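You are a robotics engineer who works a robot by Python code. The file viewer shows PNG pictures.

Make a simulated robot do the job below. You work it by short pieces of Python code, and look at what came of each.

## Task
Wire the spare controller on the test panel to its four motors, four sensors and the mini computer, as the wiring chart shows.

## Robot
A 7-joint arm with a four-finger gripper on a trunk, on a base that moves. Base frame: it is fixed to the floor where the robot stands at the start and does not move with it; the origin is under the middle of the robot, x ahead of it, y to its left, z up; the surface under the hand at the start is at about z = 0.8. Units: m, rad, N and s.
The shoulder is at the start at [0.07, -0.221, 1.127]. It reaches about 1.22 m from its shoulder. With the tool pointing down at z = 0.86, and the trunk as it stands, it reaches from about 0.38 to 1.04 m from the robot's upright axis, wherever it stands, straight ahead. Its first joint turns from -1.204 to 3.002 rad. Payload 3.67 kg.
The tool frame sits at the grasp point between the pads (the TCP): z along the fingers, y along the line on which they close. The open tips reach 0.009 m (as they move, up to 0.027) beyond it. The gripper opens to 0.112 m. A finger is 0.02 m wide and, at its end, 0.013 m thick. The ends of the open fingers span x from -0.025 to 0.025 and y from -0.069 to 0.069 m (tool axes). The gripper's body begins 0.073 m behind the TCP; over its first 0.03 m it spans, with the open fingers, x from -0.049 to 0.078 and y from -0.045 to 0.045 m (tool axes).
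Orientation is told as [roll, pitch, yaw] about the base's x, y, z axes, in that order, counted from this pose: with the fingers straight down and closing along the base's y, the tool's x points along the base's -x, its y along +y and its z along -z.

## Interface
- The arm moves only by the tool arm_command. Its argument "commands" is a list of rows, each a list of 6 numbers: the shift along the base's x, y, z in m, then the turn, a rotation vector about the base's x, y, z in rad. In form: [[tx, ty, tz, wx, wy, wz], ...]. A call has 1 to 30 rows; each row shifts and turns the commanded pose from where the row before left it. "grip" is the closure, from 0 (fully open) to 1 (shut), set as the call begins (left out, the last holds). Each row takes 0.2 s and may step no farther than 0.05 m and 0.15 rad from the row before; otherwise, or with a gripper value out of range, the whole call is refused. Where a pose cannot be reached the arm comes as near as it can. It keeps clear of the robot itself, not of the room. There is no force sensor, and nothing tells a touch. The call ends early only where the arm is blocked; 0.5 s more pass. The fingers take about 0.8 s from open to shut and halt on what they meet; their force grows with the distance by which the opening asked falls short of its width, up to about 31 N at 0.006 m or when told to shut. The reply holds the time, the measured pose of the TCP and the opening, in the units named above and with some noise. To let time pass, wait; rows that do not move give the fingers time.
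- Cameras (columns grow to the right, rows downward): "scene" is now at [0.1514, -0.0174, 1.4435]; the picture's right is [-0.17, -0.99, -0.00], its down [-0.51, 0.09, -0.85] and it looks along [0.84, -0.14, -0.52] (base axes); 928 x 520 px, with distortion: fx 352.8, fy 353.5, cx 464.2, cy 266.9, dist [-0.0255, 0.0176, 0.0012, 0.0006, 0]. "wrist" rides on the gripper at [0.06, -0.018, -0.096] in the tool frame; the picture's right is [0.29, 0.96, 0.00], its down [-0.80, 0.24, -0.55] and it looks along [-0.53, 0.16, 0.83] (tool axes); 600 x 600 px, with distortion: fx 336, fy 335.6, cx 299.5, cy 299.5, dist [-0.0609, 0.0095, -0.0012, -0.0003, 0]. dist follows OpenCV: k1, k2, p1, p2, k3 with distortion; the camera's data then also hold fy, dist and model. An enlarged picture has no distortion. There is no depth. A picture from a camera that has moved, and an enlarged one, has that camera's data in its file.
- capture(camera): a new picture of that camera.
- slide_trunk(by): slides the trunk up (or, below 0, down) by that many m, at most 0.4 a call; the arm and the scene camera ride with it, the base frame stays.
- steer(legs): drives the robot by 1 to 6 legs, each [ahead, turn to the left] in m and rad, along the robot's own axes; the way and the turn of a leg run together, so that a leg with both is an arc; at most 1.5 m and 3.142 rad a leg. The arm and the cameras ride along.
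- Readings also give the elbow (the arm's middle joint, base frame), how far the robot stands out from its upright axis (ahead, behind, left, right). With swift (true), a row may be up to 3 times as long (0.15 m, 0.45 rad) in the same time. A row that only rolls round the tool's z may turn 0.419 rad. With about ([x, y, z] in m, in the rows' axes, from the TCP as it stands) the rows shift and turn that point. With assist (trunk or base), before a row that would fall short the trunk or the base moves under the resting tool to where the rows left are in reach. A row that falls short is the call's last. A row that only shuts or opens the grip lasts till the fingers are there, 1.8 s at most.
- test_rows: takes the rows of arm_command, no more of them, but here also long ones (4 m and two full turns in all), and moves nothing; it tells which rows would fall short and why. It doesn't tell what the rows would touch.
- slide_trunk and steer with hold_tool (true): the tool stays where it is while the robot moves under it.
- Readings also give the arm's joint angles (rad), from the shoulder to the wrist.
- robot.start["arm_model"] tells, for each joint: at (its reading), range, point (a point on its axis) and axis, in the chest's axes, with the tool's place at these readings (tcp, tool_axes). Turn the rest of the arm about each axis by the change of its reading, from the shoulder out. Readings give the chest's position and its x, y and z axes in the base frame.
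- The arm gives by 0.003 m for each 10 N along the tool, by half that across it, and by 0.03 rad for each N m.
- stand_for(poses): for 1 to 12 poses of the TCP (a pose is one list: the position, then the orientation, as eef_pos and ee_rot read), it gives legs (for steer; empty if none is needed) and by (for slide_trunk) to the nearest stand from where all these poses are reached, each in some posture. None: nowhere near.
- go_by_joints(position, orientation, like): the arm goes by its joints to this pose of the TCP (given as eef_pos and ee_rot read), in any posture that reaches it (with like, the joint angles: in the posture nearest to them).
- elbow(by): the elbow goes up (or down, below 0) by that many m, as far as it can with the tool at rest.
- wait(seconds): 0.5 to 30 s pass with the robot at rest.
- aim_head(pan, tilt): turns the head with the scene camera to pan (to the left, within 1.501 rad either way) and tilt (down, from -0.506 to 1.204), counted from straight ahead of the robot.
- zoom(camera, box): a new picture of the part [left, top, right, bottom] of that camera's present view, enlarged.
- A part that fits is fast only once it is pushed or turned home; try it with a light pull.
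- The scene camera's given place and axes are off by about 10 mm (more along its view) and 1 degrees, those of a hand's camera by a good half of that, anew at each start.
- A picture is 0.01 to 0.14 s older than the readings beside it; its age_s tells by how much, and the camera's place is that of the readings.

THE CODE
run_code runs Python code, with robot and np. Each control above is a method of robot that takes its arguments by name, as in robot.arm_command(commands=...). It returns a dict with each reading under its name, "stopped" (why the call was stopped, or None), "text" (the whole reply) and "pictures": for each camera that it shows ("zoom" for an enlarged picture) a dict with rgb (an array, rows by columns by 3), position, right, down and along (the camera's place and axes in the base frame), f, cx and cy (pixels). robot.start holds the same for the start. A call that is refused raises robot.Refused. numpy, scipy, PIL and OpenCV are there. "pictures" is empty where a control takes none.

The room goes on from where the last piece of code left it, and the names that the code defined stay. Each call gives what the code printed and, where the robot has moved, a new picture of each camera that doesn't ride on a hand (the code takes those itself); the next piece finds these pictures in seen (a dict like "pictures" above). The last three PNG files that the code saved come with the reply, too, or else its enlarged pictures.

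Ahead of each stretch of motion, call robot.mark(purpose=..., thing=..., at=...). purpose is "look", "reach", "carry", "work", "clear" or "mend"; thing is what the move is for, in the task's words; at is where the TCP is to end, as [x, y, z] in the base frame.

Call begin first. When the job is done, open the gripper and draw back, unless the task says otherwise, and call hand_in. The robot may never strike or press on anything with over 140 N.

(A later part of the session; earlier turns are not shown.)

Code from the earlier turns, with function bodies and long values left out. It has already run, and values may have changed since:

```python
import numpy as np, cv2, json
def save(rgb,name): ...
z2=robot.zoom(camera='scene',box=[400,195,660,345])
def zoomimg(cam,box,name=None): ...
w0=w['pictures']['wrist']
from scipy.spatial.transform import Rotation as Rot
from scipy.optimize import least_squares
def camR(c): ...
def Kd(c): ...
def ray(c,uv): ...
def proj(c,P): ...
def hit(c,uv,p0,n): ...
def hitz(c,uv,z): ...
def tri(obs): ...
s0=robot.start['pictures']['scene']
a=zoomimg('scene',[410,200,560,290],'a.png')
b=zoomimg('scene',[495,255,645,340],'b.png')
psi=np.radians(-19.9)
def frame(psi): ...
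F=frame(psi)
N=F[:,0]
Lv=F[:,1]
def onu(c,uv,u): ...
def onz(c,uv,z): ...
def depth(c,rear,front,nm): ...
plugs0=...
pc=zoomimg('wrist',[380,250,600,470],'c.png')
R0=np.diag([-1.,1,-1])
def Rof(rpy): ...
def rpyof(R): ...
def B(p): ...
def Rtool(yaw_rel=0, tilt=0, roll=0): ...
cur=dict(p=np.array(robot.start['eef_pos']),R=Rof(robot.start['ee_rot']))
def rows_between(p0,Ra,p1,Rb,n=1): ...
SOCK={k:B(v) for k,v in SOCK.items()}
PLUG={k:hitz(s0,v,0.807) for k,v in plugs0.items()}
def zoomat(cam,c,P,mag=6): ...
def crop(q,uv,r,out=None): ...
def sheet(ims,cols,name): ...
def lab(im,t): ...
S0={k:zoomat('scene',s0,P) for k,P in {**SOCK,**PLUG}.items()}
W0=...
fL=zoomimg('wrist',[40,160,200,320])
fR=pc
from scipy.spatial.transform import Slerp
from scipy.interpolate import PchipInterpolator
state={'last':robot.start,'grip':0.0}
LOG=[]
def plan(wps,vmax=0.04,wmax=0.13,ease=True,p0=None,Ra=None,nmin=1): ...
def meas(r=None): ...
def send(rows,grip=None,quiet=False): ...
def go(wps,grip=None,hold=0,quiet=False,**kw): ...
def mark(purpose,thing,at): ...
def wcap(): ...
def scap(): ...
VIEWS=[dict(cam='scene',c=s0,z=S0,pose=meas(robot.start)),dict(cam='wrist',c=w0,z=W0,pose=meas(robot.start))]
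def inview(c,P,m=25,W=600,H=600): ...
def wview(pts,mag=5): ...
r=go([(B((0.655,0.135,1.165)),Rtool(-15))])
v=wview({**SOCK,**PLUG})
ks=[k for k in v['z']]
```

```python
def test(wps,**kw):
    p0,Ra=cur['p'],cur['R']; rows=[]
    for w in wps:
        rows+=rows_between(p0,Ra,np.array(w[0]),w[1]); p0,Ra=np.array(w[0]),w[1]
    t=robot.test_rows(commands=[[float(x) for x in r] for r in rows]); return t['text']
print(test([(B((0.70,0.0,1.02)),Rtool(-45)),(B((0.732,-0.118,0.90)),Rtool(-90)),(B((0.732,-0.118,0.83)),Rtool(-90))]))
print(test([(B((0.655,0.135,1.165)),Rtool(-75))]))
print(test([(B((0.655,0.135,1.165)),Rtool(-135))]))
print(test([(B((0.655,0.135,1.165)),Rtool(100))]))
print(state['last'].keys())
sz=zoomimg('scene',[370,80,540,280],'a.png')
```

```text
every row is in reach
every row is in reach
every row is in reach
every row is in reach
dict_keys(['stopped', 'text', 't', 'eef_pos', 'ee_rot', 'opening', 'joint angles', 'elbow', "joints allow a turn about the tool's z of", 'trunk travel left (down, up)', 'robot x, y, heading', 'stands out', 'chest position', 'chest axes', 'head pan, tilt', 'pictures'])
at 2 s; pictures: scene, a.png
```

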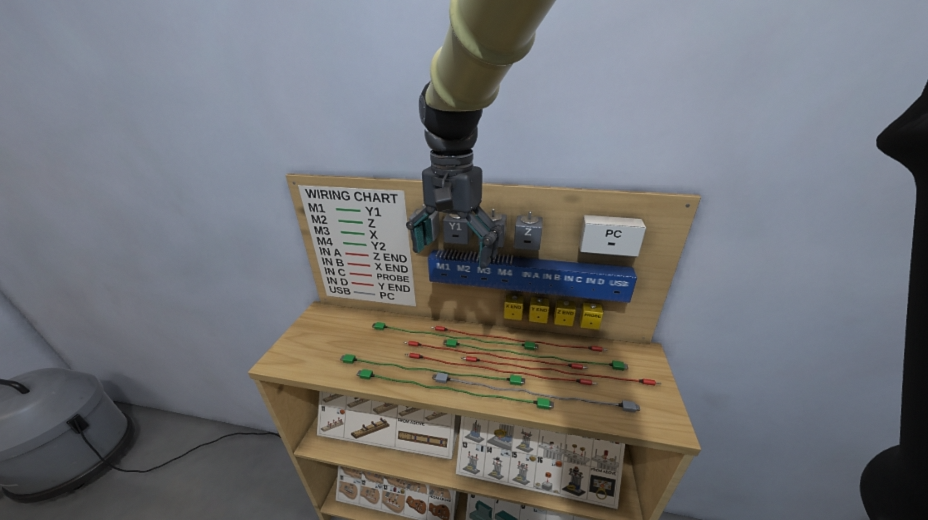

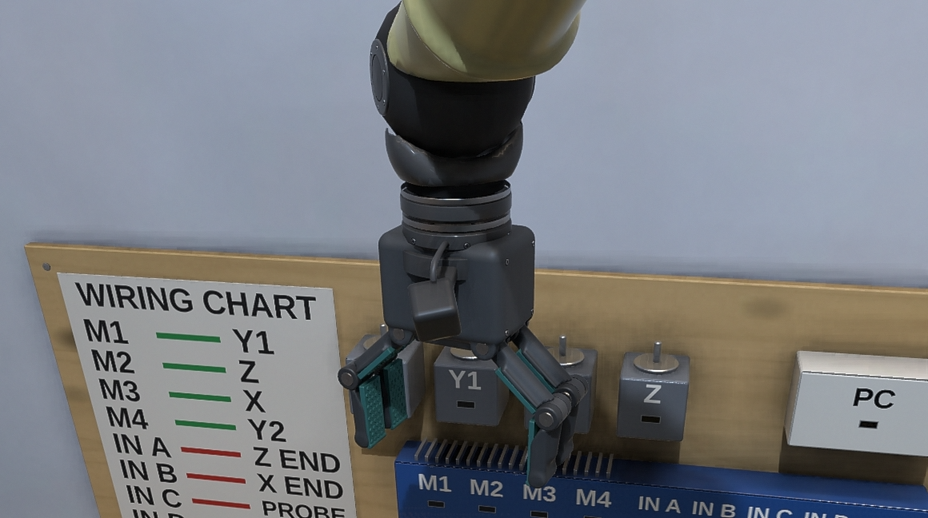

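```python
r=go([(B((0.705,0.0,1.01)),Rtool(-45))])
v=wview({**SOCK,**PLUG}); save(v['c']['rgb'],'w.png')
print(r['joint angles'],r.get("joints allow a turn about the tool's z of"))
print(test([(B((0.728,-0.115,0.88)),Rtool(-90))]))
r=go([(B((0.728,-0.115,0.88)),Rtool(-90))],grip=0.8)
print(r['text'])
v=wview({**SOCK,**PLUG}); save(v['c']['rgb'],'w2.png')
sc=scap(); sz=zoomat('scene',sc,cur['p']+[0,0,0.06],3.5); save(sz['rgb'],'a.png')
```

```text
t=3.9 uvz=[ 0.7037 -0.0023  1.011 ] err_mm=[-1.2938 -2.3108  1.    ] rot_err_deg=[-0.1617  0.1624 -0.2453] open=0.1119 stopped=None
[2.69, -0.051, -0.077, 2.002, 0.12, -0.696, 0.995] [0.873, -5.061]
every row is in reach
t=6.0 uvz=[ 0.7278 -0.1161  0.8807] err_mm=[-0.2208 -1.1121  0.7   ] rot_err_deg=[-0.0574  0.1146  0.0639] open=0.0224 stopped=None
t: 6.0
eef_pos: [0.6448, -0.3569, 0.8807]
ee_rot: [-0.002, -0.001, -1.917]
opening: 0.0224
joint angles: [2.463, -0.007, -0.288, 2.028, 0.396, -0.49, 1.34]
elbow: [0.4242, -0.2298, 1.5088]
joints allow a turn about the tool's z of: [1.571, -5.585]
trunk travel left (down, up): [-0.575, 0.265]
robot x, y, heading: [-0.0018, 0.0016, -0.001]
stands out: [0.715, 0.28, 0.3, 0.423]
chest position: [0.0001, -0.0004, 1.1252]
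chest axes: [[1.0, 0.0, -0.0005], [0.0, 1.0, 0.0001], [0.0005, -0.0001, 1.0]]
head pan, tilt: [-0.168, 0.548]
at 6 s; pictures: scene, w.png, w2.png, a.png
```

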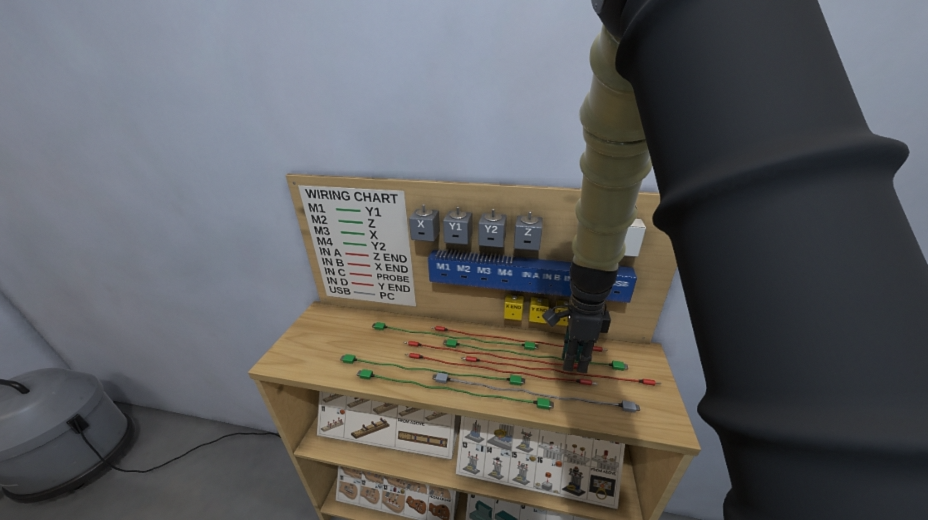

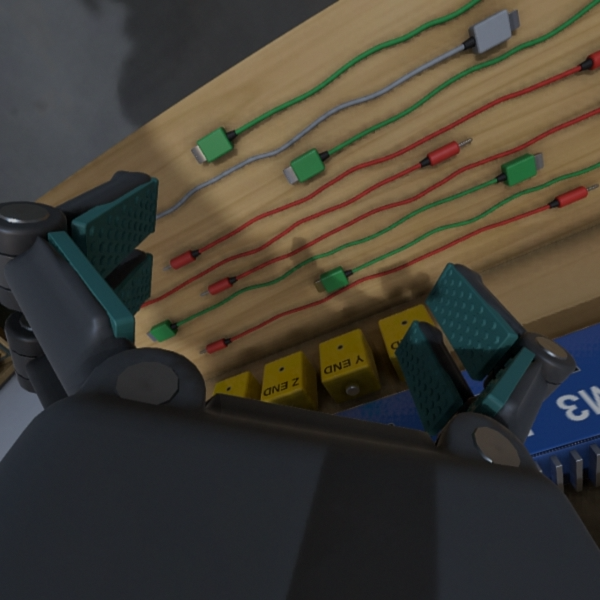

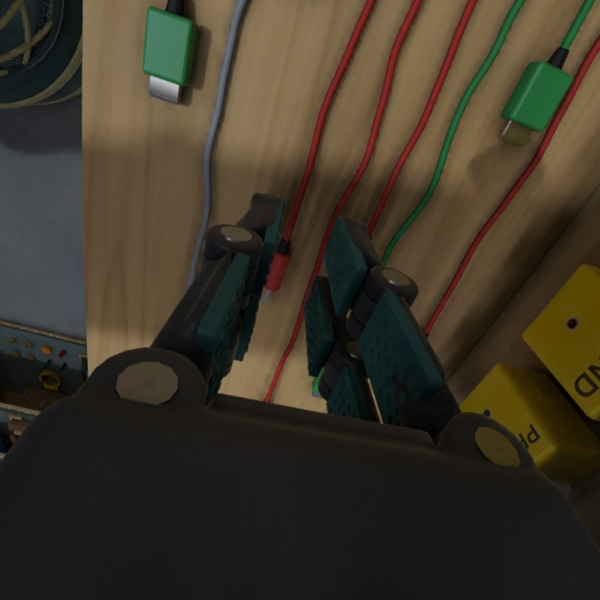

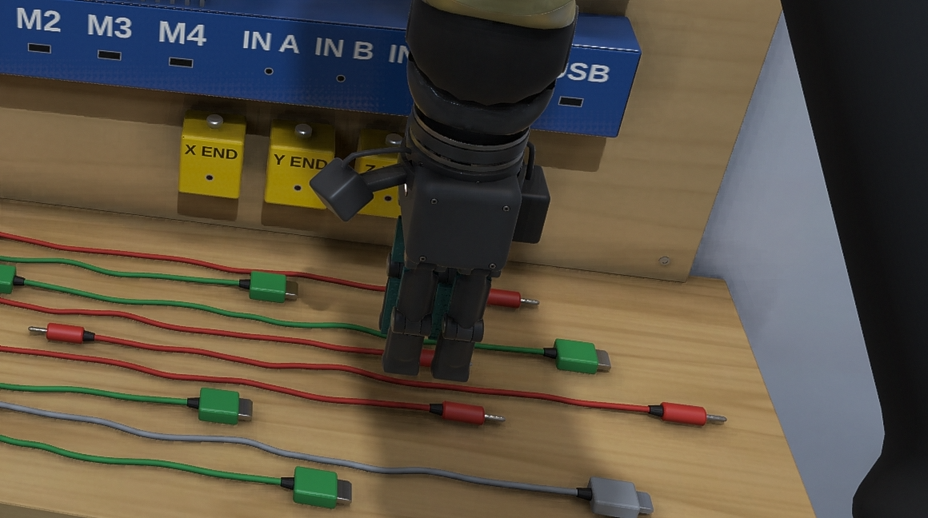

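```python
sz=zoomimg('scene',[530,290,650,380]); 
p,R=meas()
im=sz['rgb'].copy(); save(im,'a.png')
def drawpts(im,c,Ps,col=(255,0,255),closed=False,line=True):
    uv=proj(c,np.array(Ps))
    if line: cv2.polylines(im,[np.round(uv*16).astype(np.int32)],closed,col,1,cv2.LINE_AA,4)
    else:
        for x in uv: cv2.circle(im,tuple(int(t) for t in np.round(x*16)),40,col,1,cv2.LINE_AA,4)
def T(pts,p=None,R=None):
    if p is None: p,R=meas()
    return np.array(pts)@R.T+p
drawpts(im,sz,T([[-.031,-.045,-.073],[.031,-.045,-.073],[.031,-.045,-.14],[-.031,-.045,-.14]]),closed=True)
drawpts(im,sz,T([[-.025,-.024,.027],[.025,-.024,.027],[.025,-.024,-.015],[-.025,-.024,-.015]]),closed=True,col=(0,255,255))
drawpts(im,sz,T([[-.049,-.02,-.085],[-.049,.02,-.085],[-.049,.02,-.125],[-.049,-.02,-.125]]),closed=True,col=(255,255,0))
save(im,'b.png')
```

```text
at 6 s; pictures: a.png, b.png
```

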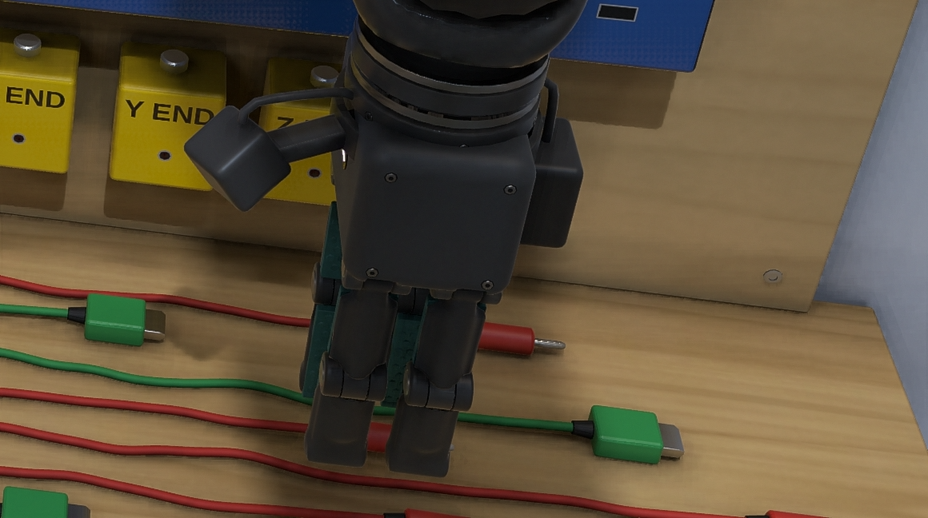

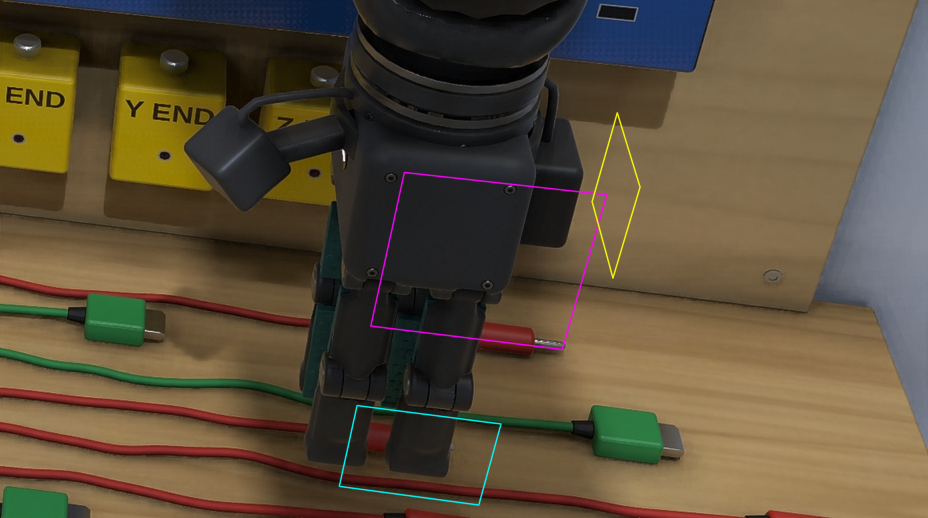

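```python
def colmask(rgb,kind):
    f=cv2.GaussianBlur(rgb.astype(np.float32),(0,0),1.0)+1; r,g,b=f[...,0],f[...,1],f[...,2]
    if kind=='r': return (r/g>1.9)&(r>35)
    if kind=='g': return (g/r>1.25)&(g/b>1.35)&(g>22)
    if kind=='u': return (b/r>0.98)&(b/g>0.98)&(b>45)
def bodyhull(q,P,kind):
    uv=proj(q,P); d=np.linalg.norm(P-q['position']); s=q['f']/((P-q['position'])@q['along'])/1000  # px per mm
    m=colmask(q['rgb'],kind).astype(np.uint8)
    m=cv2.morphologyEx(m,cv2.MORPH_CLOSE,cv2.getStructuringElement(cv2.MORPH_ELLIPSE,(5,5)))
    k=int(7*s)|1
    o=cv2.morphologyEx(m,cv2.MORPH_OPEN,cv2.getStructuringElement(cv2.MORPH_ELLIPSE,(k,k)))
    n,l,st,ce=cv2.connectedComponentsWithStats(o)
    if n<2: return None
    i=1+np.argmin(np.linalg.norm(ce[1:]-uv,axis=1))
    if np.linalg.norm(ce[i]-uv)>22*s: return None
    k2=int(3.5*s)|1
    mm=cv2.dilate((l==i).astype(np.uint8),cv2.getStructuringElement(cv2.MORPH_ELLIPSE,(k2,k2)))&m
    cs=max(cv2.findContours(mm,cv2.RETR_EXTERNAL,cv2.CHAIN_APPROX_NONE)[0],key=len)
    h=cv2.convexHull(cs); M=cv2.moments(h)
    return np.array([M['m10']/M['m00'],M['m01']/M['m00']]),h[:,0]
def sockdet(q,P,name,search=12):
    # template fit: dark inside with a light rim, on the face plane
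    rect=name in('X','Y1','Y2','Z','M1','M2','M3','M4','USB','PC')
    res=0.1; n=int((search+11)/res)
    gv,gz=np.meshgrid(-np.arange(-n,n+1)*res/1000,-np.arange(-n,n+1)*res/1000)
    G=P+gv[...,None]*Lv+gz[...,None]*np.array([0,0,1.])
    uv=proj(q,G.reshape(-1,3)).reshape(2*n+1,2*n+1,2).astype(np.float32)
    I=cv2.remap(q['rgb'],uv[...,0],uv[...,1],cv2.INTER_LINEAR,borderMode=cv2.BORDER_REPLICATE)
    f=I.astype(np.float32)
    ch=f[...,2] if name in('XE','YE','ZE','PR') else (f[...,0] if name in('M1','M2','M3','M4','A','B','C','D','USB') else f.mean(2))
    best=None
    for sc_ in (0.94,1.0,1.06):
        a,b=((7.3,2.8) if name not in('USB','PC') else (6.4,2.6)) if rect else (2.1,2.1)
        a*=sc_;b*=sc_
        x,y=np.meshgrid(np.arange(-int((a+1.8)/res),int((a+1.8)/res)+1)*res,np.arange(-int((b+1.8)/res),int((b+1.8)/res)+1)*res)
        d=np.maximum(abs(x)-a,abs(y)-b) if rect else np.hypot(x,y)-a
        bg=0.35 if name not in ('PC','XE','YE','ZE','PR') else (1.1 if name=='PC' else -0.1)
        t=cv2.GaussianBlur(np.where(d<0,0,np.where(d<0.6,1,bg)).astype(np.float32),(0,0),2.5)
        m=cv2.matchTemplate(ch,t,cv2.TM_CCOEFF_NORMED); _,mx,_,loc=cv2.minMaxLoc(m)
        if best is None or mx>best[0]: best=(mx,loc[0]+t.shape[1]//2,loc[1]+t.shape[0]//2,sc_)
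    return uv[best[2],best[1]].astype(float),best[0],I,best
OBS=[]; ims=[]
for vi,v in enumerate(VIEWS):
    for k,q in v['z'].items():
        if k in SOCK:
            uv,sc_,I,bb=sockdet(q,SOCK[k],k)
            if sc_>0.6:
                OBS.append([vi,k,q,uv]); 
                im=crop(q,uv,60,100); cv2.drawMarker(im,(50,50),(0,255,0),0,8); ims.append(lab(im,f'{vi}{k} {sc_:.2f}'))
        elif k[0] in 'rg':
            h=bodyhull(q,PLUG[k],k[0])
            if h is None: continue
            OBS.append([vi,k,q,h[0]]); im=q['rgb'].copy(); cv2.polylines(im,[h[1]],True,(255,255,255),1)
            rr=np.abs(h[1]-h[0]).max()*1.25
            ims.append(lab(cv2.resize(crop(dict(rgb=im),h[0],rr),(100,100),interpolation=cv2.INTER_AREA),f'{vi}{k}'))
sheet(ims,12,'a.png'); print(len(OBS))
```

```text
75
at 6 s; pictures: a.png
```

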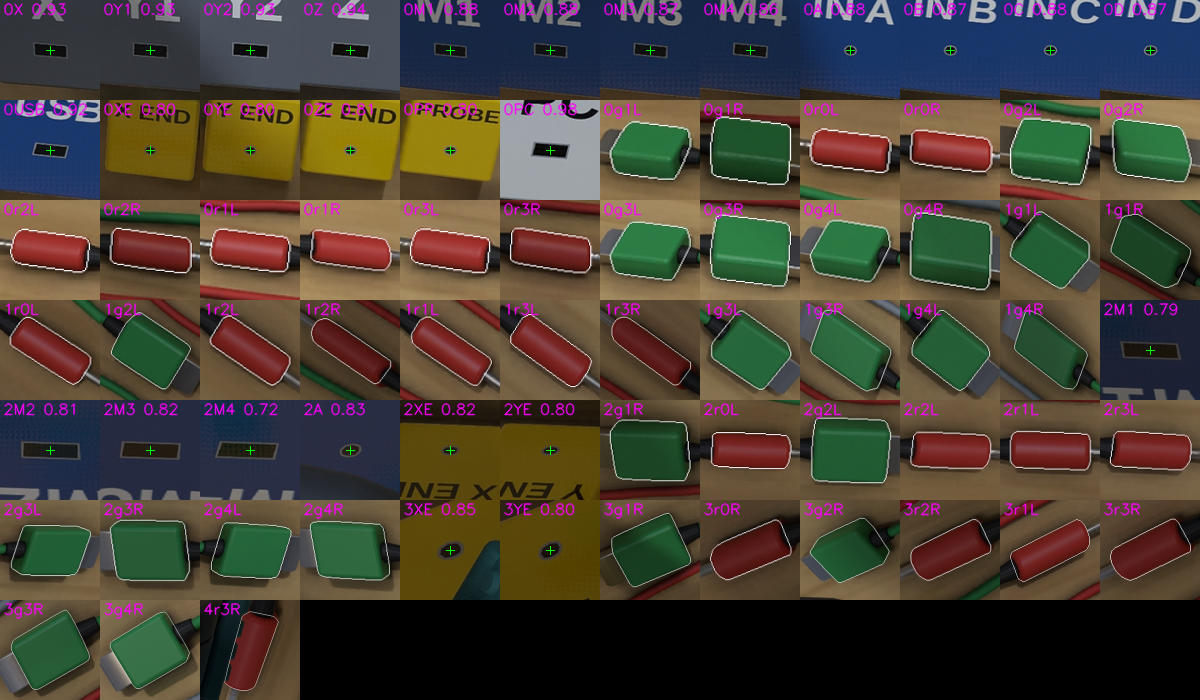

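```python
# nominal wrist mount, from the readings
Ms=[]
for v in VIEWS[1:]:
    p,R=v['pose']; Ms.append((R.T@(v['c']['position']-p),R.T@camR(v['c'])))
    print(Ms[-1][0],Rot.from_matrix(Ms[-1][1]).as_rotvec())
tN=np.mean([m[0] for m in Ms],0); RN=Rot.from_matrix(np.array([m[1] for m in Ms])).mean().as_matrix()
def orth(M): return Rot.from_matrix(M).as_matrix()
def toolof(c):
    R=orth(camR(c))@RN.T; return c['position']-R@tN,R
save(fL['rgb'],'a.png'); 
def ov(q,op,zt,p,R):
    im=q['rgb'].copy()
    for s in(-1,1):
        for x0,x1 in((-.025,-.005),(.005,.025)):
            drawpts(im,q,T([[x0,s*op/2,zt],[x1,s*op/2,zt],[x1,s*op/2,zt-.04],[x0,s*op/2,zt-.04]],p,R),closed=True)
    return im
p,R=toolof(w0)
sheet([ov(fL,0.1119,0.009,p,R),ov(fR,0.1119,0.009,p,R)],2,'b.png')
```

```text
[ 0.0612 -0.0177 -0.0962] [-0.5042 -0.377   1.2399]
[ 0.062  -0.0183 -0.0943] [-0.5038 -0.3756  1.2406]
[ 0.0611 -0.0175 -0.0955] [-0.5029 -0.3742  1.2402]
[ 0.0608 -0.0188 -0.0947] [-0.505  -0.3729  1.2402]
at 6 s; pictures: a.png, b.png
```

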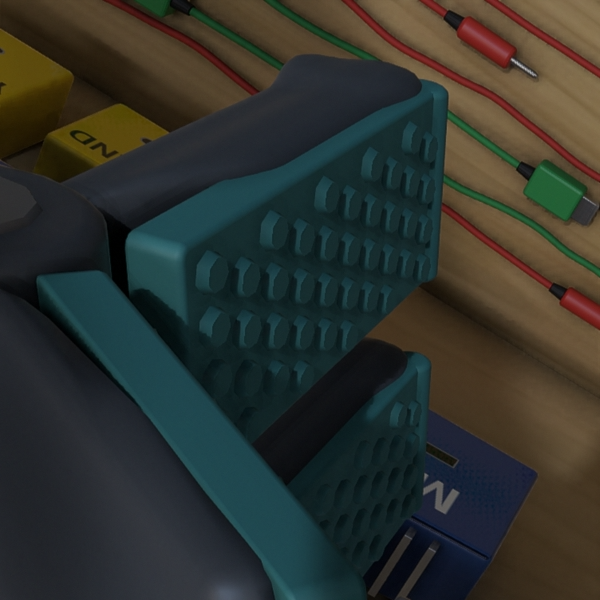

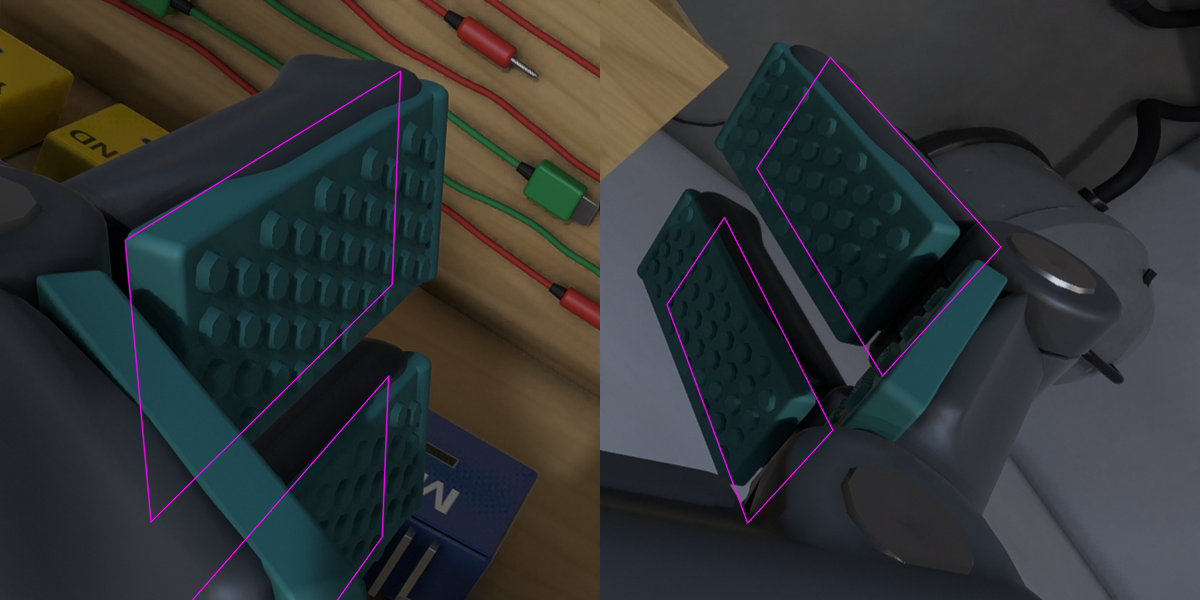

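```python
ROW={**{k:0 for k in('X','Y1','Y2','Z')},**{k:1 for k in('M1','M2','M3','M4','A','B','C','D','USB')},**{k:2 for k in('XE','YE','ZE','PR')},'PC':3}
SK=list(SOCK); PK=[k for k in PLUG if k[0] in 'rg']
PADS=[(fL,-1,.025,1,(446,85)),(fL,-1,.005,1,(437,279)),(fL,-1,.025,0,(188,251)),(fL,-1,-.005,1,(430,357)),(fL,-1,-.025,1,(420,512)),
(fR,1,.025,1,(178,42)),(fR,1,.005,1,(115,146)),(fR,1,.025,0,(355,228)),(fR,1,.005,0,(248,343)),(fR,1,-.005,1,(86,190)),(fR,1,-.025,1,(37,272)),(fR,1,-.005,0,(212,400)),(fR,1,-.025,0,(133,486))]
tN=np.array([0.0612,-0.0181,-0.0954])
def corr(c,d):
    Rc=orth(camR(c)); R2=Rc@Rot.from_rotvec(d[3:]).as_matrix()
    o=dict(c); o['position']=np.array(c['position'])+Rc@d[:3]; o['right'],o['down'],o['along']=R2.T; return o
def pinh(c,P):
    q=(P-c['position'])@camR(c); return np.array([c['f']*q[0]/q[2]+c['cx'],c['f']*q[1]/q[2]+c['cy']]),q[2]
def unpack(x):
    d=dict(dw=x[:6],ds=x[6:12],psi=x[12],u=x[13:17],z=x[17:21],v=x[21:39],zp=x[39:41],pad=x[41:45],xy=x[45:45+2*len(PK)].reshape(-1,2),dv=x[45+2*len(PK):].reshape(-1,6))
    Ff=frame(d['psi']); pts={k:Ff@np.array([d['u'][ROW[k]],d['v'][i],d['z'][ROW[k]]]) for i,k in enumerate(SK)}
    for i,k in enumerate(PK): pts[k]=np.r_[d['xy'][i],d['zp'][0 if k[0]=='r' else 1]]
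    return d,pts
def resid(x,sp=0.0002,sr=0.0005,det=False):
    d,pts=unpack(x); out=[]; e=[]
    for vi,k,q,uv in OBS:
        c=corr(q,d['ds']) if VIEWS[vi]['cam']=='scene' else corr(corr(q,d['dv'][vi]),d['dw'])
        p,z=pinh(c,pts[k]); mm=(p-uv)*z/c['f']*1000; e.append(mm)
        out+=list(mm/((0.1+0.15*z) if k in SOCK else (0.2+0.15*z)))
    pT,RT=toolof(w0)
    for q,s,xx,tip,uv in PADS:
        xx=xx+d['pad'][3]*(1 if xx in(.025,-.005) else -1)
        P=pT+RT@np.array([xx,s*d['pad'][0],d['pad'][1] if tip else d['pad'][2]])
        p,z=pinh(corr(q,d['dw']),P); mm=(p-uv)*z/q['f']*1000; e.append(mm); out+=list(mm/0.3)
    out+=[(d['pad'][0]-0.0564)/0.0005,(d['pad'][1]-0.009)/0.0005,d['pad'][3]/0.0004]
    out+=list(d['dw']/np.array([.006]*3+[.012]*3))+list(d['ds']/np.array([.012]*3+[.02]*3))
    out+=list((d['dv']/np.array([sp]*3+[sr]*3)).ravel())
    f0={k:SOCK0[k]@F0 for k in SK}
    out+=[((d['u'][0]-d['u'][1])+0.0145)/0.0015,((d['u'][3]-d['u'][1])+0.003)/0.0015]
    return (np.array(e) if det else np.array(out))
SOCK0=dict(SOCK); F0=F.copy()
x0=np.r_[np.zeros(12),psi,[.843,.858,.865,.855],[1.091,.975,.871,1.096],[(SOCK[k]@F)[1] for k in SK],[.806,.806],[.056,.009,-.03,0],np.ravel([PLUG[k][:2] for k in PK]),np.zeros(6*len(VIEWS))]
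def solve(x0,**kw):
    s=least_squares(lambda x:resid(x,**kw),x0,loss='soft_l1',x_scale=0.001); return s
sol=solve(x0); d,pts=unpack(sol.x)
def report(sol):
    d,pts=unpack(sol.x); e=resid(sol.x,det=True)
    sd=np.sqrt(np.diag(np.linalg.inv(sol.jac.T@sol.jac)))
    print('cost',sol.cost,'n',len(sol.fun))
    for k in('dw','ds','psi','u','z','v','zp','pad'): print(k,d[k])
    print('sd',sd[:21]*1000,sd[39:45]*1000); print('dv',d['dv']*1000)
    for o,x in zip(OBS,e):
        if np.linalg.norm(x)>0.5: print(o[0],o[1],x)
    print('rms',np.sqrt((e[:len(OBS)]**2).mean()),np.sqrt((e[len(OBS):]**2).mean()))
report(sol)
```

```text
cost 49.0435197863595 n 223
dw [ 0.0005  0.0044 -0.0123  0.009   0.0028  0.0075]
ds [ 0.0104  0.0021 -0.016   0.0003  0.0002  0.0141]
psi -0.3768096826210379
u [0.8298 0.8443 0.8536 0.8413]
z [1.0964 0.9798 0.8742 1.1015]
v [ 0.272   0.192   0.1122  0.0323  0.2276  0.1775  0.1275  0.0781  0.0172 -0.0309 -0.0788 -0.127  -0.1783  0.0522 -0.0119 -0.076  -0.1403 -0.1423]
zp [0.8035 0.803 ]
pad [ 0.0565  0.009  -0.0365  0.0001]
sd [0.3106 0.3599 0.9235 1.2565 1.6585 1.6678 2.0113 2.0913 1.0094 2.26   2.768  1.1169 2.2355 1.6986 0.797  0.7723 1.6986 1.3872 1.2769 1.3642 1.385 ] [1.3566 1.355  0.3697 0.5022 0.7044 0.1667]
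dv [[-0.      0.      0.      0.     -0.     -0.    ]
 [-0.0037 -0.0338 -0.0263  0.154   0.008  -0.0818]
 [-0.0829  0.046  -0.0817 -0.0705 -0.331   0.1839]
 [ 0.2375  0.0575  0.1417 -0.2605  0.3134 -0.1502]
 [-0.1496 -0.0707 -0.0141  0.0843 -0.1549 -0.0062]]
0 M4 [-0.8333 -0.1328]
3 r1L [-0.5098  0.0941]
rms 0.12859447922373196 0.6981752924704336
at 6 s; pictures: none, as the robot has not moved
```

```python
def apply(sol):
    global DW,DS,psi,F,N,Lv
    d,pts=unpack(sol.x); DW=d['dw'].copy(); DS=d['ds'].copy(); psi=d['psi']; F=frame(psi); N=F[:,0]; Lv=F[:,1]
    for k in SK: SOCK[k]=pts[k]
    for k in PK: PLUG[k]=pts[k]
apply(sol)
print(resid(sol.x,det=True)[len(OBS):].round(2).tolist())
def zat(cam,P,mag=6,c=None):
    # enlarged picture centred on P; returns the raw picture
    c=c or (wcap() if cam=='wrist' else scap())
    cc=corr(c,DW if cam=='wrist' else DS)
    return zoomat(cam,cc,P,mag)
c4=wcap()
for k,mag in(('g4R',4),('g1R',4),('ZE',6),('PR',6),('r3R',6)):
    VIEWS[4]['z'][k]=zat('wrist',{**SOCK,**PLUG}[k],mag,c4)
def detect_all():
    global OBS
    OBS=[]; ims=[]
    for vi,v in enumerate(VIEWS):
        for k,q in v['z'].items():
            qc=corr(q,DS if v['cam']=='scene' else DW)
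            if k in SOCK:
                uv,sc_,I,bb=sockdet(qc,SOCK[k],k,search=3)
                if sc_>0.7 and not(vi==0 and k=='M4' and False):
                    OBS.append([vi,k,q,uv]); 
                    if vi>2: im=crop(q,uv,60,150); cv2.drawMarker(im,(75,75),(0,255,0),0,8); ims.append(lab(im,f'{vi}{k} {sc_:.2f}'))
            elif k[0] in 'rg' and not(vi==4 and k=='r3R'):
                h=bodyhull(qc,PLUG[k],k[0])
                if h is None or np.linalg.norm(h[0]-proj(qc,PLUG[k]))>25: continue
                OBS.append([vi,k,q,h[0]]); im=q['rgb'].copy(); cv2.polylines(im,[h[1]],True,(255,255,255),1)
                rr=np.abs(h[1]-h[0]).max()*1.25
                if vi>2: ims.append(lab(cv2.resize(crop(dict(rgb=im),h[0],rr),(150,150),interpolation=cv2.INTER_AREA),f'{vi}{k}'))
    sheet(ims,7,'a.png')
detect_all()
sol=solve(sol.x); report(sol); apply(sol)
p,R=toolof(w0)
sheet([ov(corr(fL,DW),0.1125,0.009,p,R),ov(corr(fR,DW),0.1125,0.009,p,R)],2,'b.png')
```

```text
[[0.0, -0.07], [-0.25, -0.18], [0.22, 0.37], [-0.03, 0.24], [0.1, -0.3], [1.07, -0.39], [1.13, -0.38], [-0.81, -0.16], [-0.44, 0.89], [1.47, -0.22], [1.25, 0.1], [-1.32, 0.18], [-1.12, 1.01]]
cost 51.84355945895319 n 233
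dw [ 0.0006  0.0044 -0.0133  0.0082  0.0029  0.008 ]
ds [ 0.0105  0.0015 -0.0154  0.0007 -0.0002  0.015 ]
psi -0.37849902975192773
u [0.8282 0.8427 0.8523 0.8397]
z [1.0979 0.9817 0.8761 1.103 ]
v [ 0.273   0.1933  0.1137  0.0341  0.229   0.1791  0.1291  0.0791  0.0193 -0.0288 -0.0765 -0.1245 -0.1756  0.0541 -0.0098 -0.0739 -0.1376 -0.1399]
zp [0.8057 0.8054]
pad [ 0.0567  0.009  -0.0369  0.0002]
sd [0.3379 0.348  0.9656 1.0979 1.5517 1.6091 1.8681 2.1244 0.8802 2.2652 2.5557 1.0854 2.0509 1.6888 0.7758 0.7125 1.6888 1.3759 1.2336 1.2484 1.3661] [1.3375 1.3288 0.405  0.5026 0.7    0.1649]
dv [[ 0.     -0.     -0.      0.     -0.      0.    ]
 [-0.0543 -0.0344  0.0208  0.0742 -0.0501 -0.1318]
 [-0.1003  0.0221 -0.1088  0.0492 -0.1561  0.5014]
 [ 0.2964 -0.0625 -0.0656 -0.014   0.1833 -0.1119]
 [-0.0008 -0.0065  0.0946 -0.1604 -0.0802 -0.1103]]
4 g1R [-0.4873  0.5771]
rms 0.12594118309014396 0.6961098696706143
at 6 s; pictures: a.png, b.png
```

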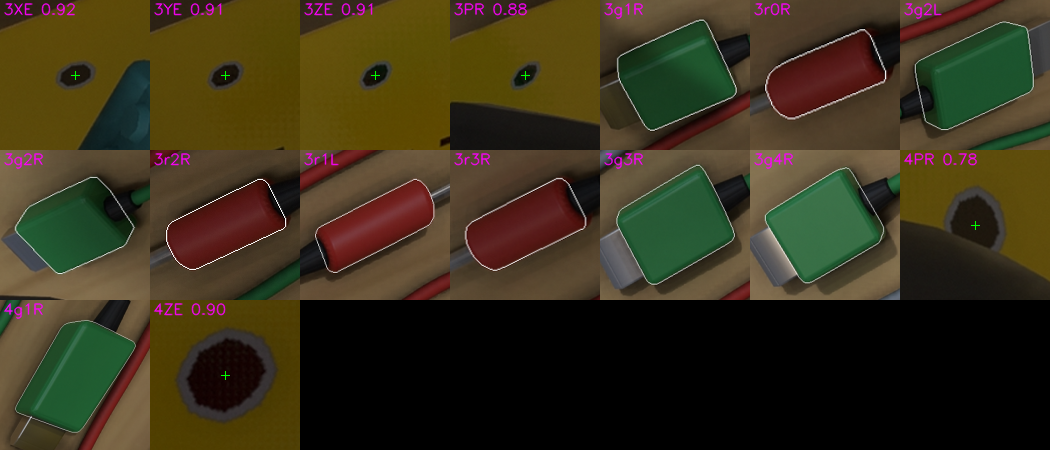

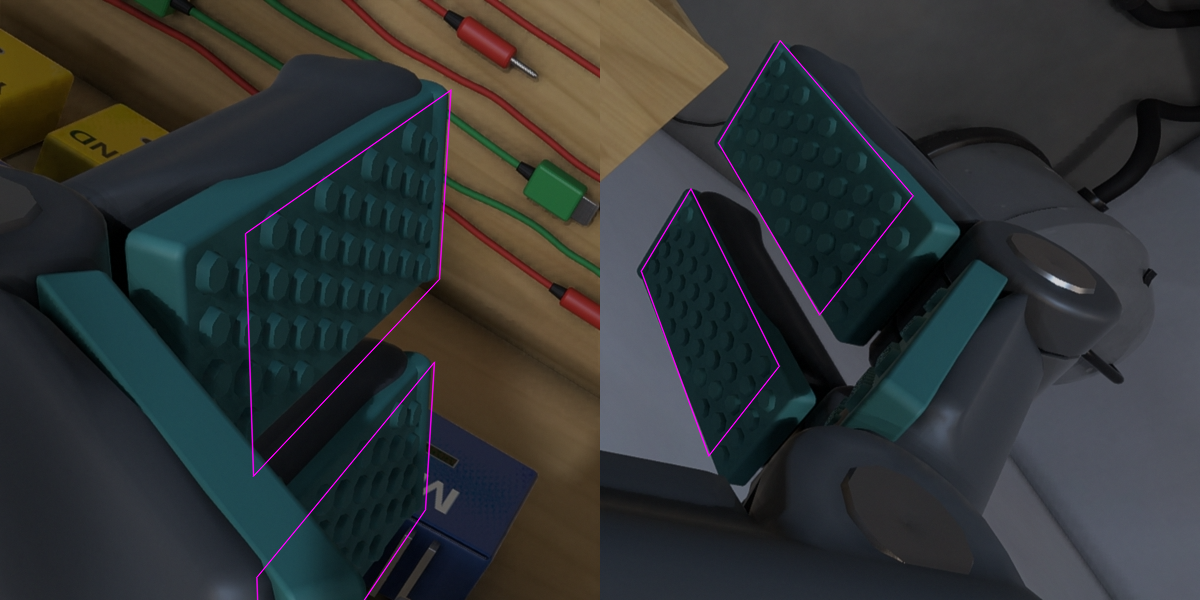

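```python
def unpack(x):
    d=dict(dw=x[:6],ds=x[6:12],psi=x[12],u=x[13:17],z=x[17:21],v=x[21:39],zp=x[39:41],pad=x[41:46],xy=x[46:46+2*len(PK)].reshape(-1,2),dv=x[46+2*len(PK):].reshape(-1,6))
    Ff=frame(d['psi']); pts={k:Ff@np.array([d['u'][ROW[k]],d['v'][i],d['z'][ROW[k]]]) for i,k in enumerate(SK)}
    for i,k in enumerate(PK): pts[k]=np.r_[d['xy'][i],d['zp'][0 if k[0]=='r' else 1]]
    return d,pts
def resid(x,sp=0.00015,sr=0.0003,det=False):
    d,pts=unpack(x); out=[]; e=[]
    for vi,k,q,uv in OBS:
        c=corr(q,d['ds']) if VIEWS[vi]['cam']=='scene' else corr(corr(q,d['dv'][vi]),d['dw'])
        p,z=pinh(c,pts[k]); mm=(p-uv)*z/c['f']*1000; e.append(mm)
        out+=list(mm/((0.1+0.15*z) if k in SOCK else (0.2+0.15*z)))
    pT,RT=toolof(w0)
    for q,s,xx,tip,uv in PADS:
        xx=xx+d['pad'][3]*(1 if xx in(.025,-.005) else -1)
        P=pT+RT@np.array([xx,s*(d['pad'][0] if tip else d['pad'][4]),d['pad'][1] if tip else d['pad'][2]])
        p,z=pinh(corr(q,d['dw']),P); mm=(p-uv)*z/q['f']*1000; e.append(mm); out+=list(mm/0.3)
    out+=[(d['pad'][0]-0.056)/0.001,(d['pad'][1]-0.009)/0.0005,d['pad'][3]/0.0004]
    out+=list(d['dw']/np.array([.006]*3+[.012]*3))+list(d['ds']/np.array([.012]*3+[.02]*3))
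    out+=list((d['dv']/np.array([sp]*3+[sr]*3)).ravel())
    out+=[((d['u'][0]-d['u'][1])+0.0145)/0.0015,((d['u'][3]-d['u'][1])+0.003)/0.0015]
    return (np.array(e) if det else np.array(out))
x1=np.r_[sol.x[:45],0.057,sol.x[45:]]
sol=solve(x1); report(sol); apply(sol)
print(resid(sol.x,det=True)[len(OBS):].round(2).tolist())
for k in PK: print(k,PLUG[k]@F)
cw=corr(c4,DW); p,R=toolof(c4); print('true mount',R.T@(cw['position']-p), 'tool',p@F)
# scene check against the gripper
im=sz['rgb'].copy(); szc=corr(sz,DS)
drawpts(im,szc,T([[-.028,-.045,-.073],[.028,-.045,-.073],[.028,-.045,-.14],[-.028,-.045,-.14]],p,R),closed=True)
drawpts(im,szc,T([[-.025,-.018,.027],[.025,-.018,.027],[.025,-.018,-.015],[-.025,-.018,-.015]],p,R),closed=True,col=(0,255,255))
drawpts(im,szc,T([[-.049,-.018,-.085],[-.049,.018,-.085],[-.049,.018,-.125],[-.049,-.018,-.125]],p,R),closed=True,col=(255,255,0))
save(im,'b.png')
q=zoomimg('wrist',[200,180,400,380]); save(ov(corr(q,DW),0.0224,0.027,p,R),'a.png')
```

```text
cost 35.248958444455795 n 233
dw [ 0.0008  0.0042 -0.0139  0.0077  0.0041  0.0066]
ds [ 0.0108  0.0014 -0.0157  0.001  -0.0017  0.014 ]
psi -0.376675930230093
u [0.828  0.8425 0.8522 0.8395]
z [1.0985 0.9823 0.8767 1.1035]
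v [ 0.2722  0.1925  0.1129  0.0333  0.2282  0.1784  0.1283  0.0784  0.0185 -0.0295 -0.0772 -0.1251 -0.1762  0.0534 -0.0105 -0.0746 -0.1383 -0.1405]
zp [0.8063 0.806 ]
pad [ 0.0565  0.009  -0.0357  0.0002  0.0593]
sd [0.2568 0.352  0.9715 0.9474 1.416  1.135  1.8022 2.1386 0.7959 2.257  2.3792 0.7732 1.4733 1.6853 0.7682 0.6933 1.6853 1.3859 1.2484 1.2658 1.368 ] [1.3616 1.3555 0.4041 0.5021 0.7076 0.1576]
dv [[-0.      0.     -0.      0.     -0.      0.    ]
 [-0.0233 -0.0347  0.0023  0.0887  0.0001 -0.0919]
 [-0.0708  0.009  -0.054   0.0217 -0.1034  0.2604]
 [ 0.372  -0.0118 -0.0367 -0.0315  0.1396 -0.0473]
 [-0.0226 -0.0021  0.0633 -0.053  -0.0474 -0.0319]]
4 g1R [-0.4742  0.5018]
rms 0.12350975383738813 0.450082900489702
[[0.12, 0.53], [-0.15, 0.25], [-1.76, -0.24], [0.07, 0.48], [0.18, -0.2], [-0.07, -0.03], [0.04, -0.17], [-0.44, -0.08], [0.21, 0.61], [0.47, -0.18], [0.27, 0.02], [-0.51, -0.36], [-0.12, 0.2]]
g1L [0.8202 0.414  0.806 ]
g1R [0.8211 0.0041 0.806 ]
r0L [0.8411 0.2467 0.8063]
r0R [ 0.8411 -0.1636  0.8063]
g2L [0.7924 0.2029 0.806 ]
g2R [ 0.7927 -0.2072  0.806 ]
r2L [0.7716 0.2999 0.8063]
r2R [ 0.7717 -0.1104  0.8063]
r1L [0.7472 0.1422 0.8063]
r1R [ 0.7534 -0.2676  0.8063]
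r3L [0.7315 0.283  0.8063]
r3R [ 0.7273 -0.1274  0.8063]
g3L [0.6903 0.4402 0.806 ]
g3R [0.7028 0.0303 0.806 ]
g4L [0.6526 0.377  0.806 ]
g4R [ 0.6507 -0.033   0.806 ]
true mount [ 0.0655 -0.0186 -0.1093] tool [ 0.7304 -0.095   0.88  ]
at 6 s; pictures: b.png, a.png
```

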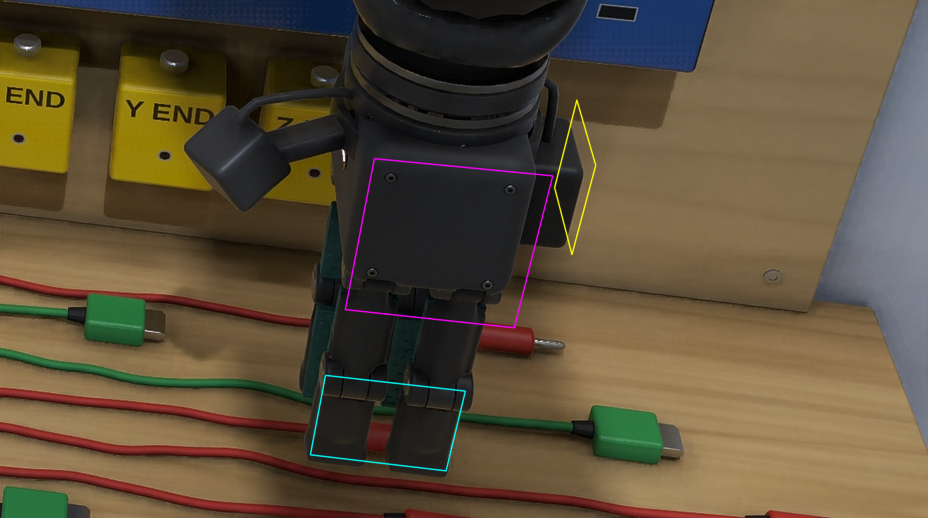

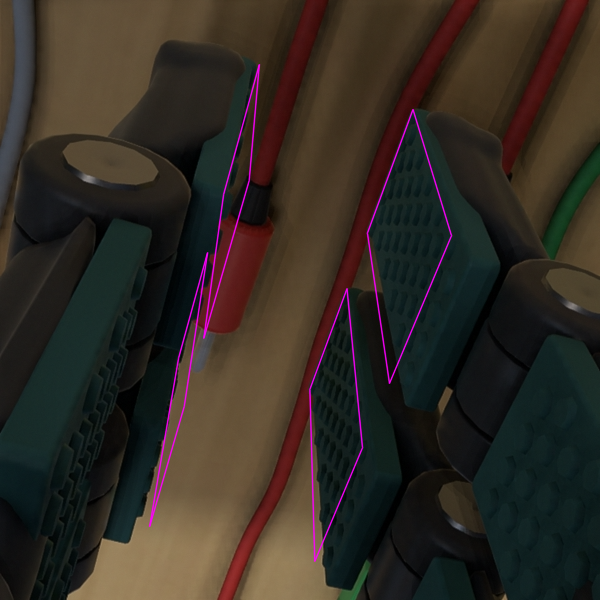

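```python
for xx in(-.049,-.047):
  for uv in[(565,247),(583,169),(568,120)]:
    P=hit(szc,uv,p+R@np.array([xx,0,0]),R[:,0]); print(xx,uv,R.T@(P-p))
for uv in[(343,276),(512,293),(363,140),(534,157)]:
    P=hit(szc,uv,p+R@np.array([0,-.045,0]),R[:,1]); print(uv,R.T@(P-p))
ac,bc=corr(a,DS),corr(b,DS)
def onu(c,uv,u): return hit(c,uv,N*u,N)@F
def onz(c,uv,z): return hitz(c,uv,z)@F
uM,uCt,uS,uPC=[(SOCK[k]@F)[0] for k in('X','A','XE','PC')]
for nm,c,uv,u in[('Z tl',ac,(638,153),uM),('Z tr',ac,(794,162),uM),('Z bl',ac,(633,277),uM),('Z br',ac,(778,289),uM),('ctrl tl',ac,(137,336),uCt),('ctrl bl',ac,(146,468),uCt),('ctrl tr',bc,(872,138),uCt),('ctrl br',bc,(830,288),uCt),
  ('ZE tl',bc,(376,322),uS),('ZE tr',bc,(497,333),uS),('ZE bl',bc,(366,422),uS),('ZE br',bc,(479,434),uS)]:
    print(nm,onu(c,uv,u))
qq=corr(z2['pictures']['zoom'],DS)
for nm,uv in[('PC tl',(647,102)),('PC tr',(864,113)),('PC bl',(636,198)),('PC br',(836,212))]: print(nm,onu(qq,uv,uPC))
print('rear',onz(bc,(850,78),onu(bc,(872,138),uCt)[2]))
s0c=corr(s0,DS)
for uv in[(249,373),(700,449),(652,342),(323,305)]: print(onz(s0c,uv,0.80))
```

```text
-0.049 (565, 247) [-0.049  -0.0097 -0.0809]
-0.049 (583, 169) [-0.049  -0.0072 -0.1142]
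-0.049 (568, 120) [-0.049   0.0214 -0.1132]
-0.047 (565, 247) [-0.047  -0.0159 -0.0861]
-0.047 (583, 169) [-0.047  -0.0134 -0.1191]
-0.047 (568, 120) [-0.047  0.015 -0.118]
(343, 276) [ 0.0307 -0.045  -0.0879]
(512, 293) [-0.0247 -0.045  -0.0883]
(363, 140) [ 0.0325 -0.045  -0.147 ]
(534, 157) [-0.0211 -0.045  -0.1468]
Z tl [0.828  0.0616 1.1322]
Z tr [0.828  0.0051 1.1331]
Z bl [0.828  0.0602 1.0803]
Z br [0.828  0.0057 1.0804]
ctrl tl [0.8425 0.2659 1.0248]
ctrl bl [0.8425 0.2664 0.958 ]
ctrl tr [ 0.8425 -0.2091  1.0254]
ctrl br [ 0.8425 -0.2096  0.9584]
ZE tl [ 0.8522 -0.0493  0.9117]
ZE tr [ 0.8522 -0.0963  0.913 ]
ZE bl [ 0.8522 -0.0515  0.8596]
ZE br [ 0.8522 -0.0968  0.8604]
PC tl [ 0.8395 -0.0775  1.1433]
PC tr [ 0.8395 -0.1985  1.1458]
PC bl [ 0.8395 -0.0812  1.0778]
PC br [ 0.8395 -0.1984  1.0796]
rear [ 0.8845 -0.2096  1.0254]
[0.6058 0.6617 0.8   ]
[ 0.608  -0.3283  0.8   ]
[ 0.9003 -0.3092  0.8   ]
[0.8843 0.6281 0.8   ]
at 6 s; pictures: none, as the robot has not moved
```

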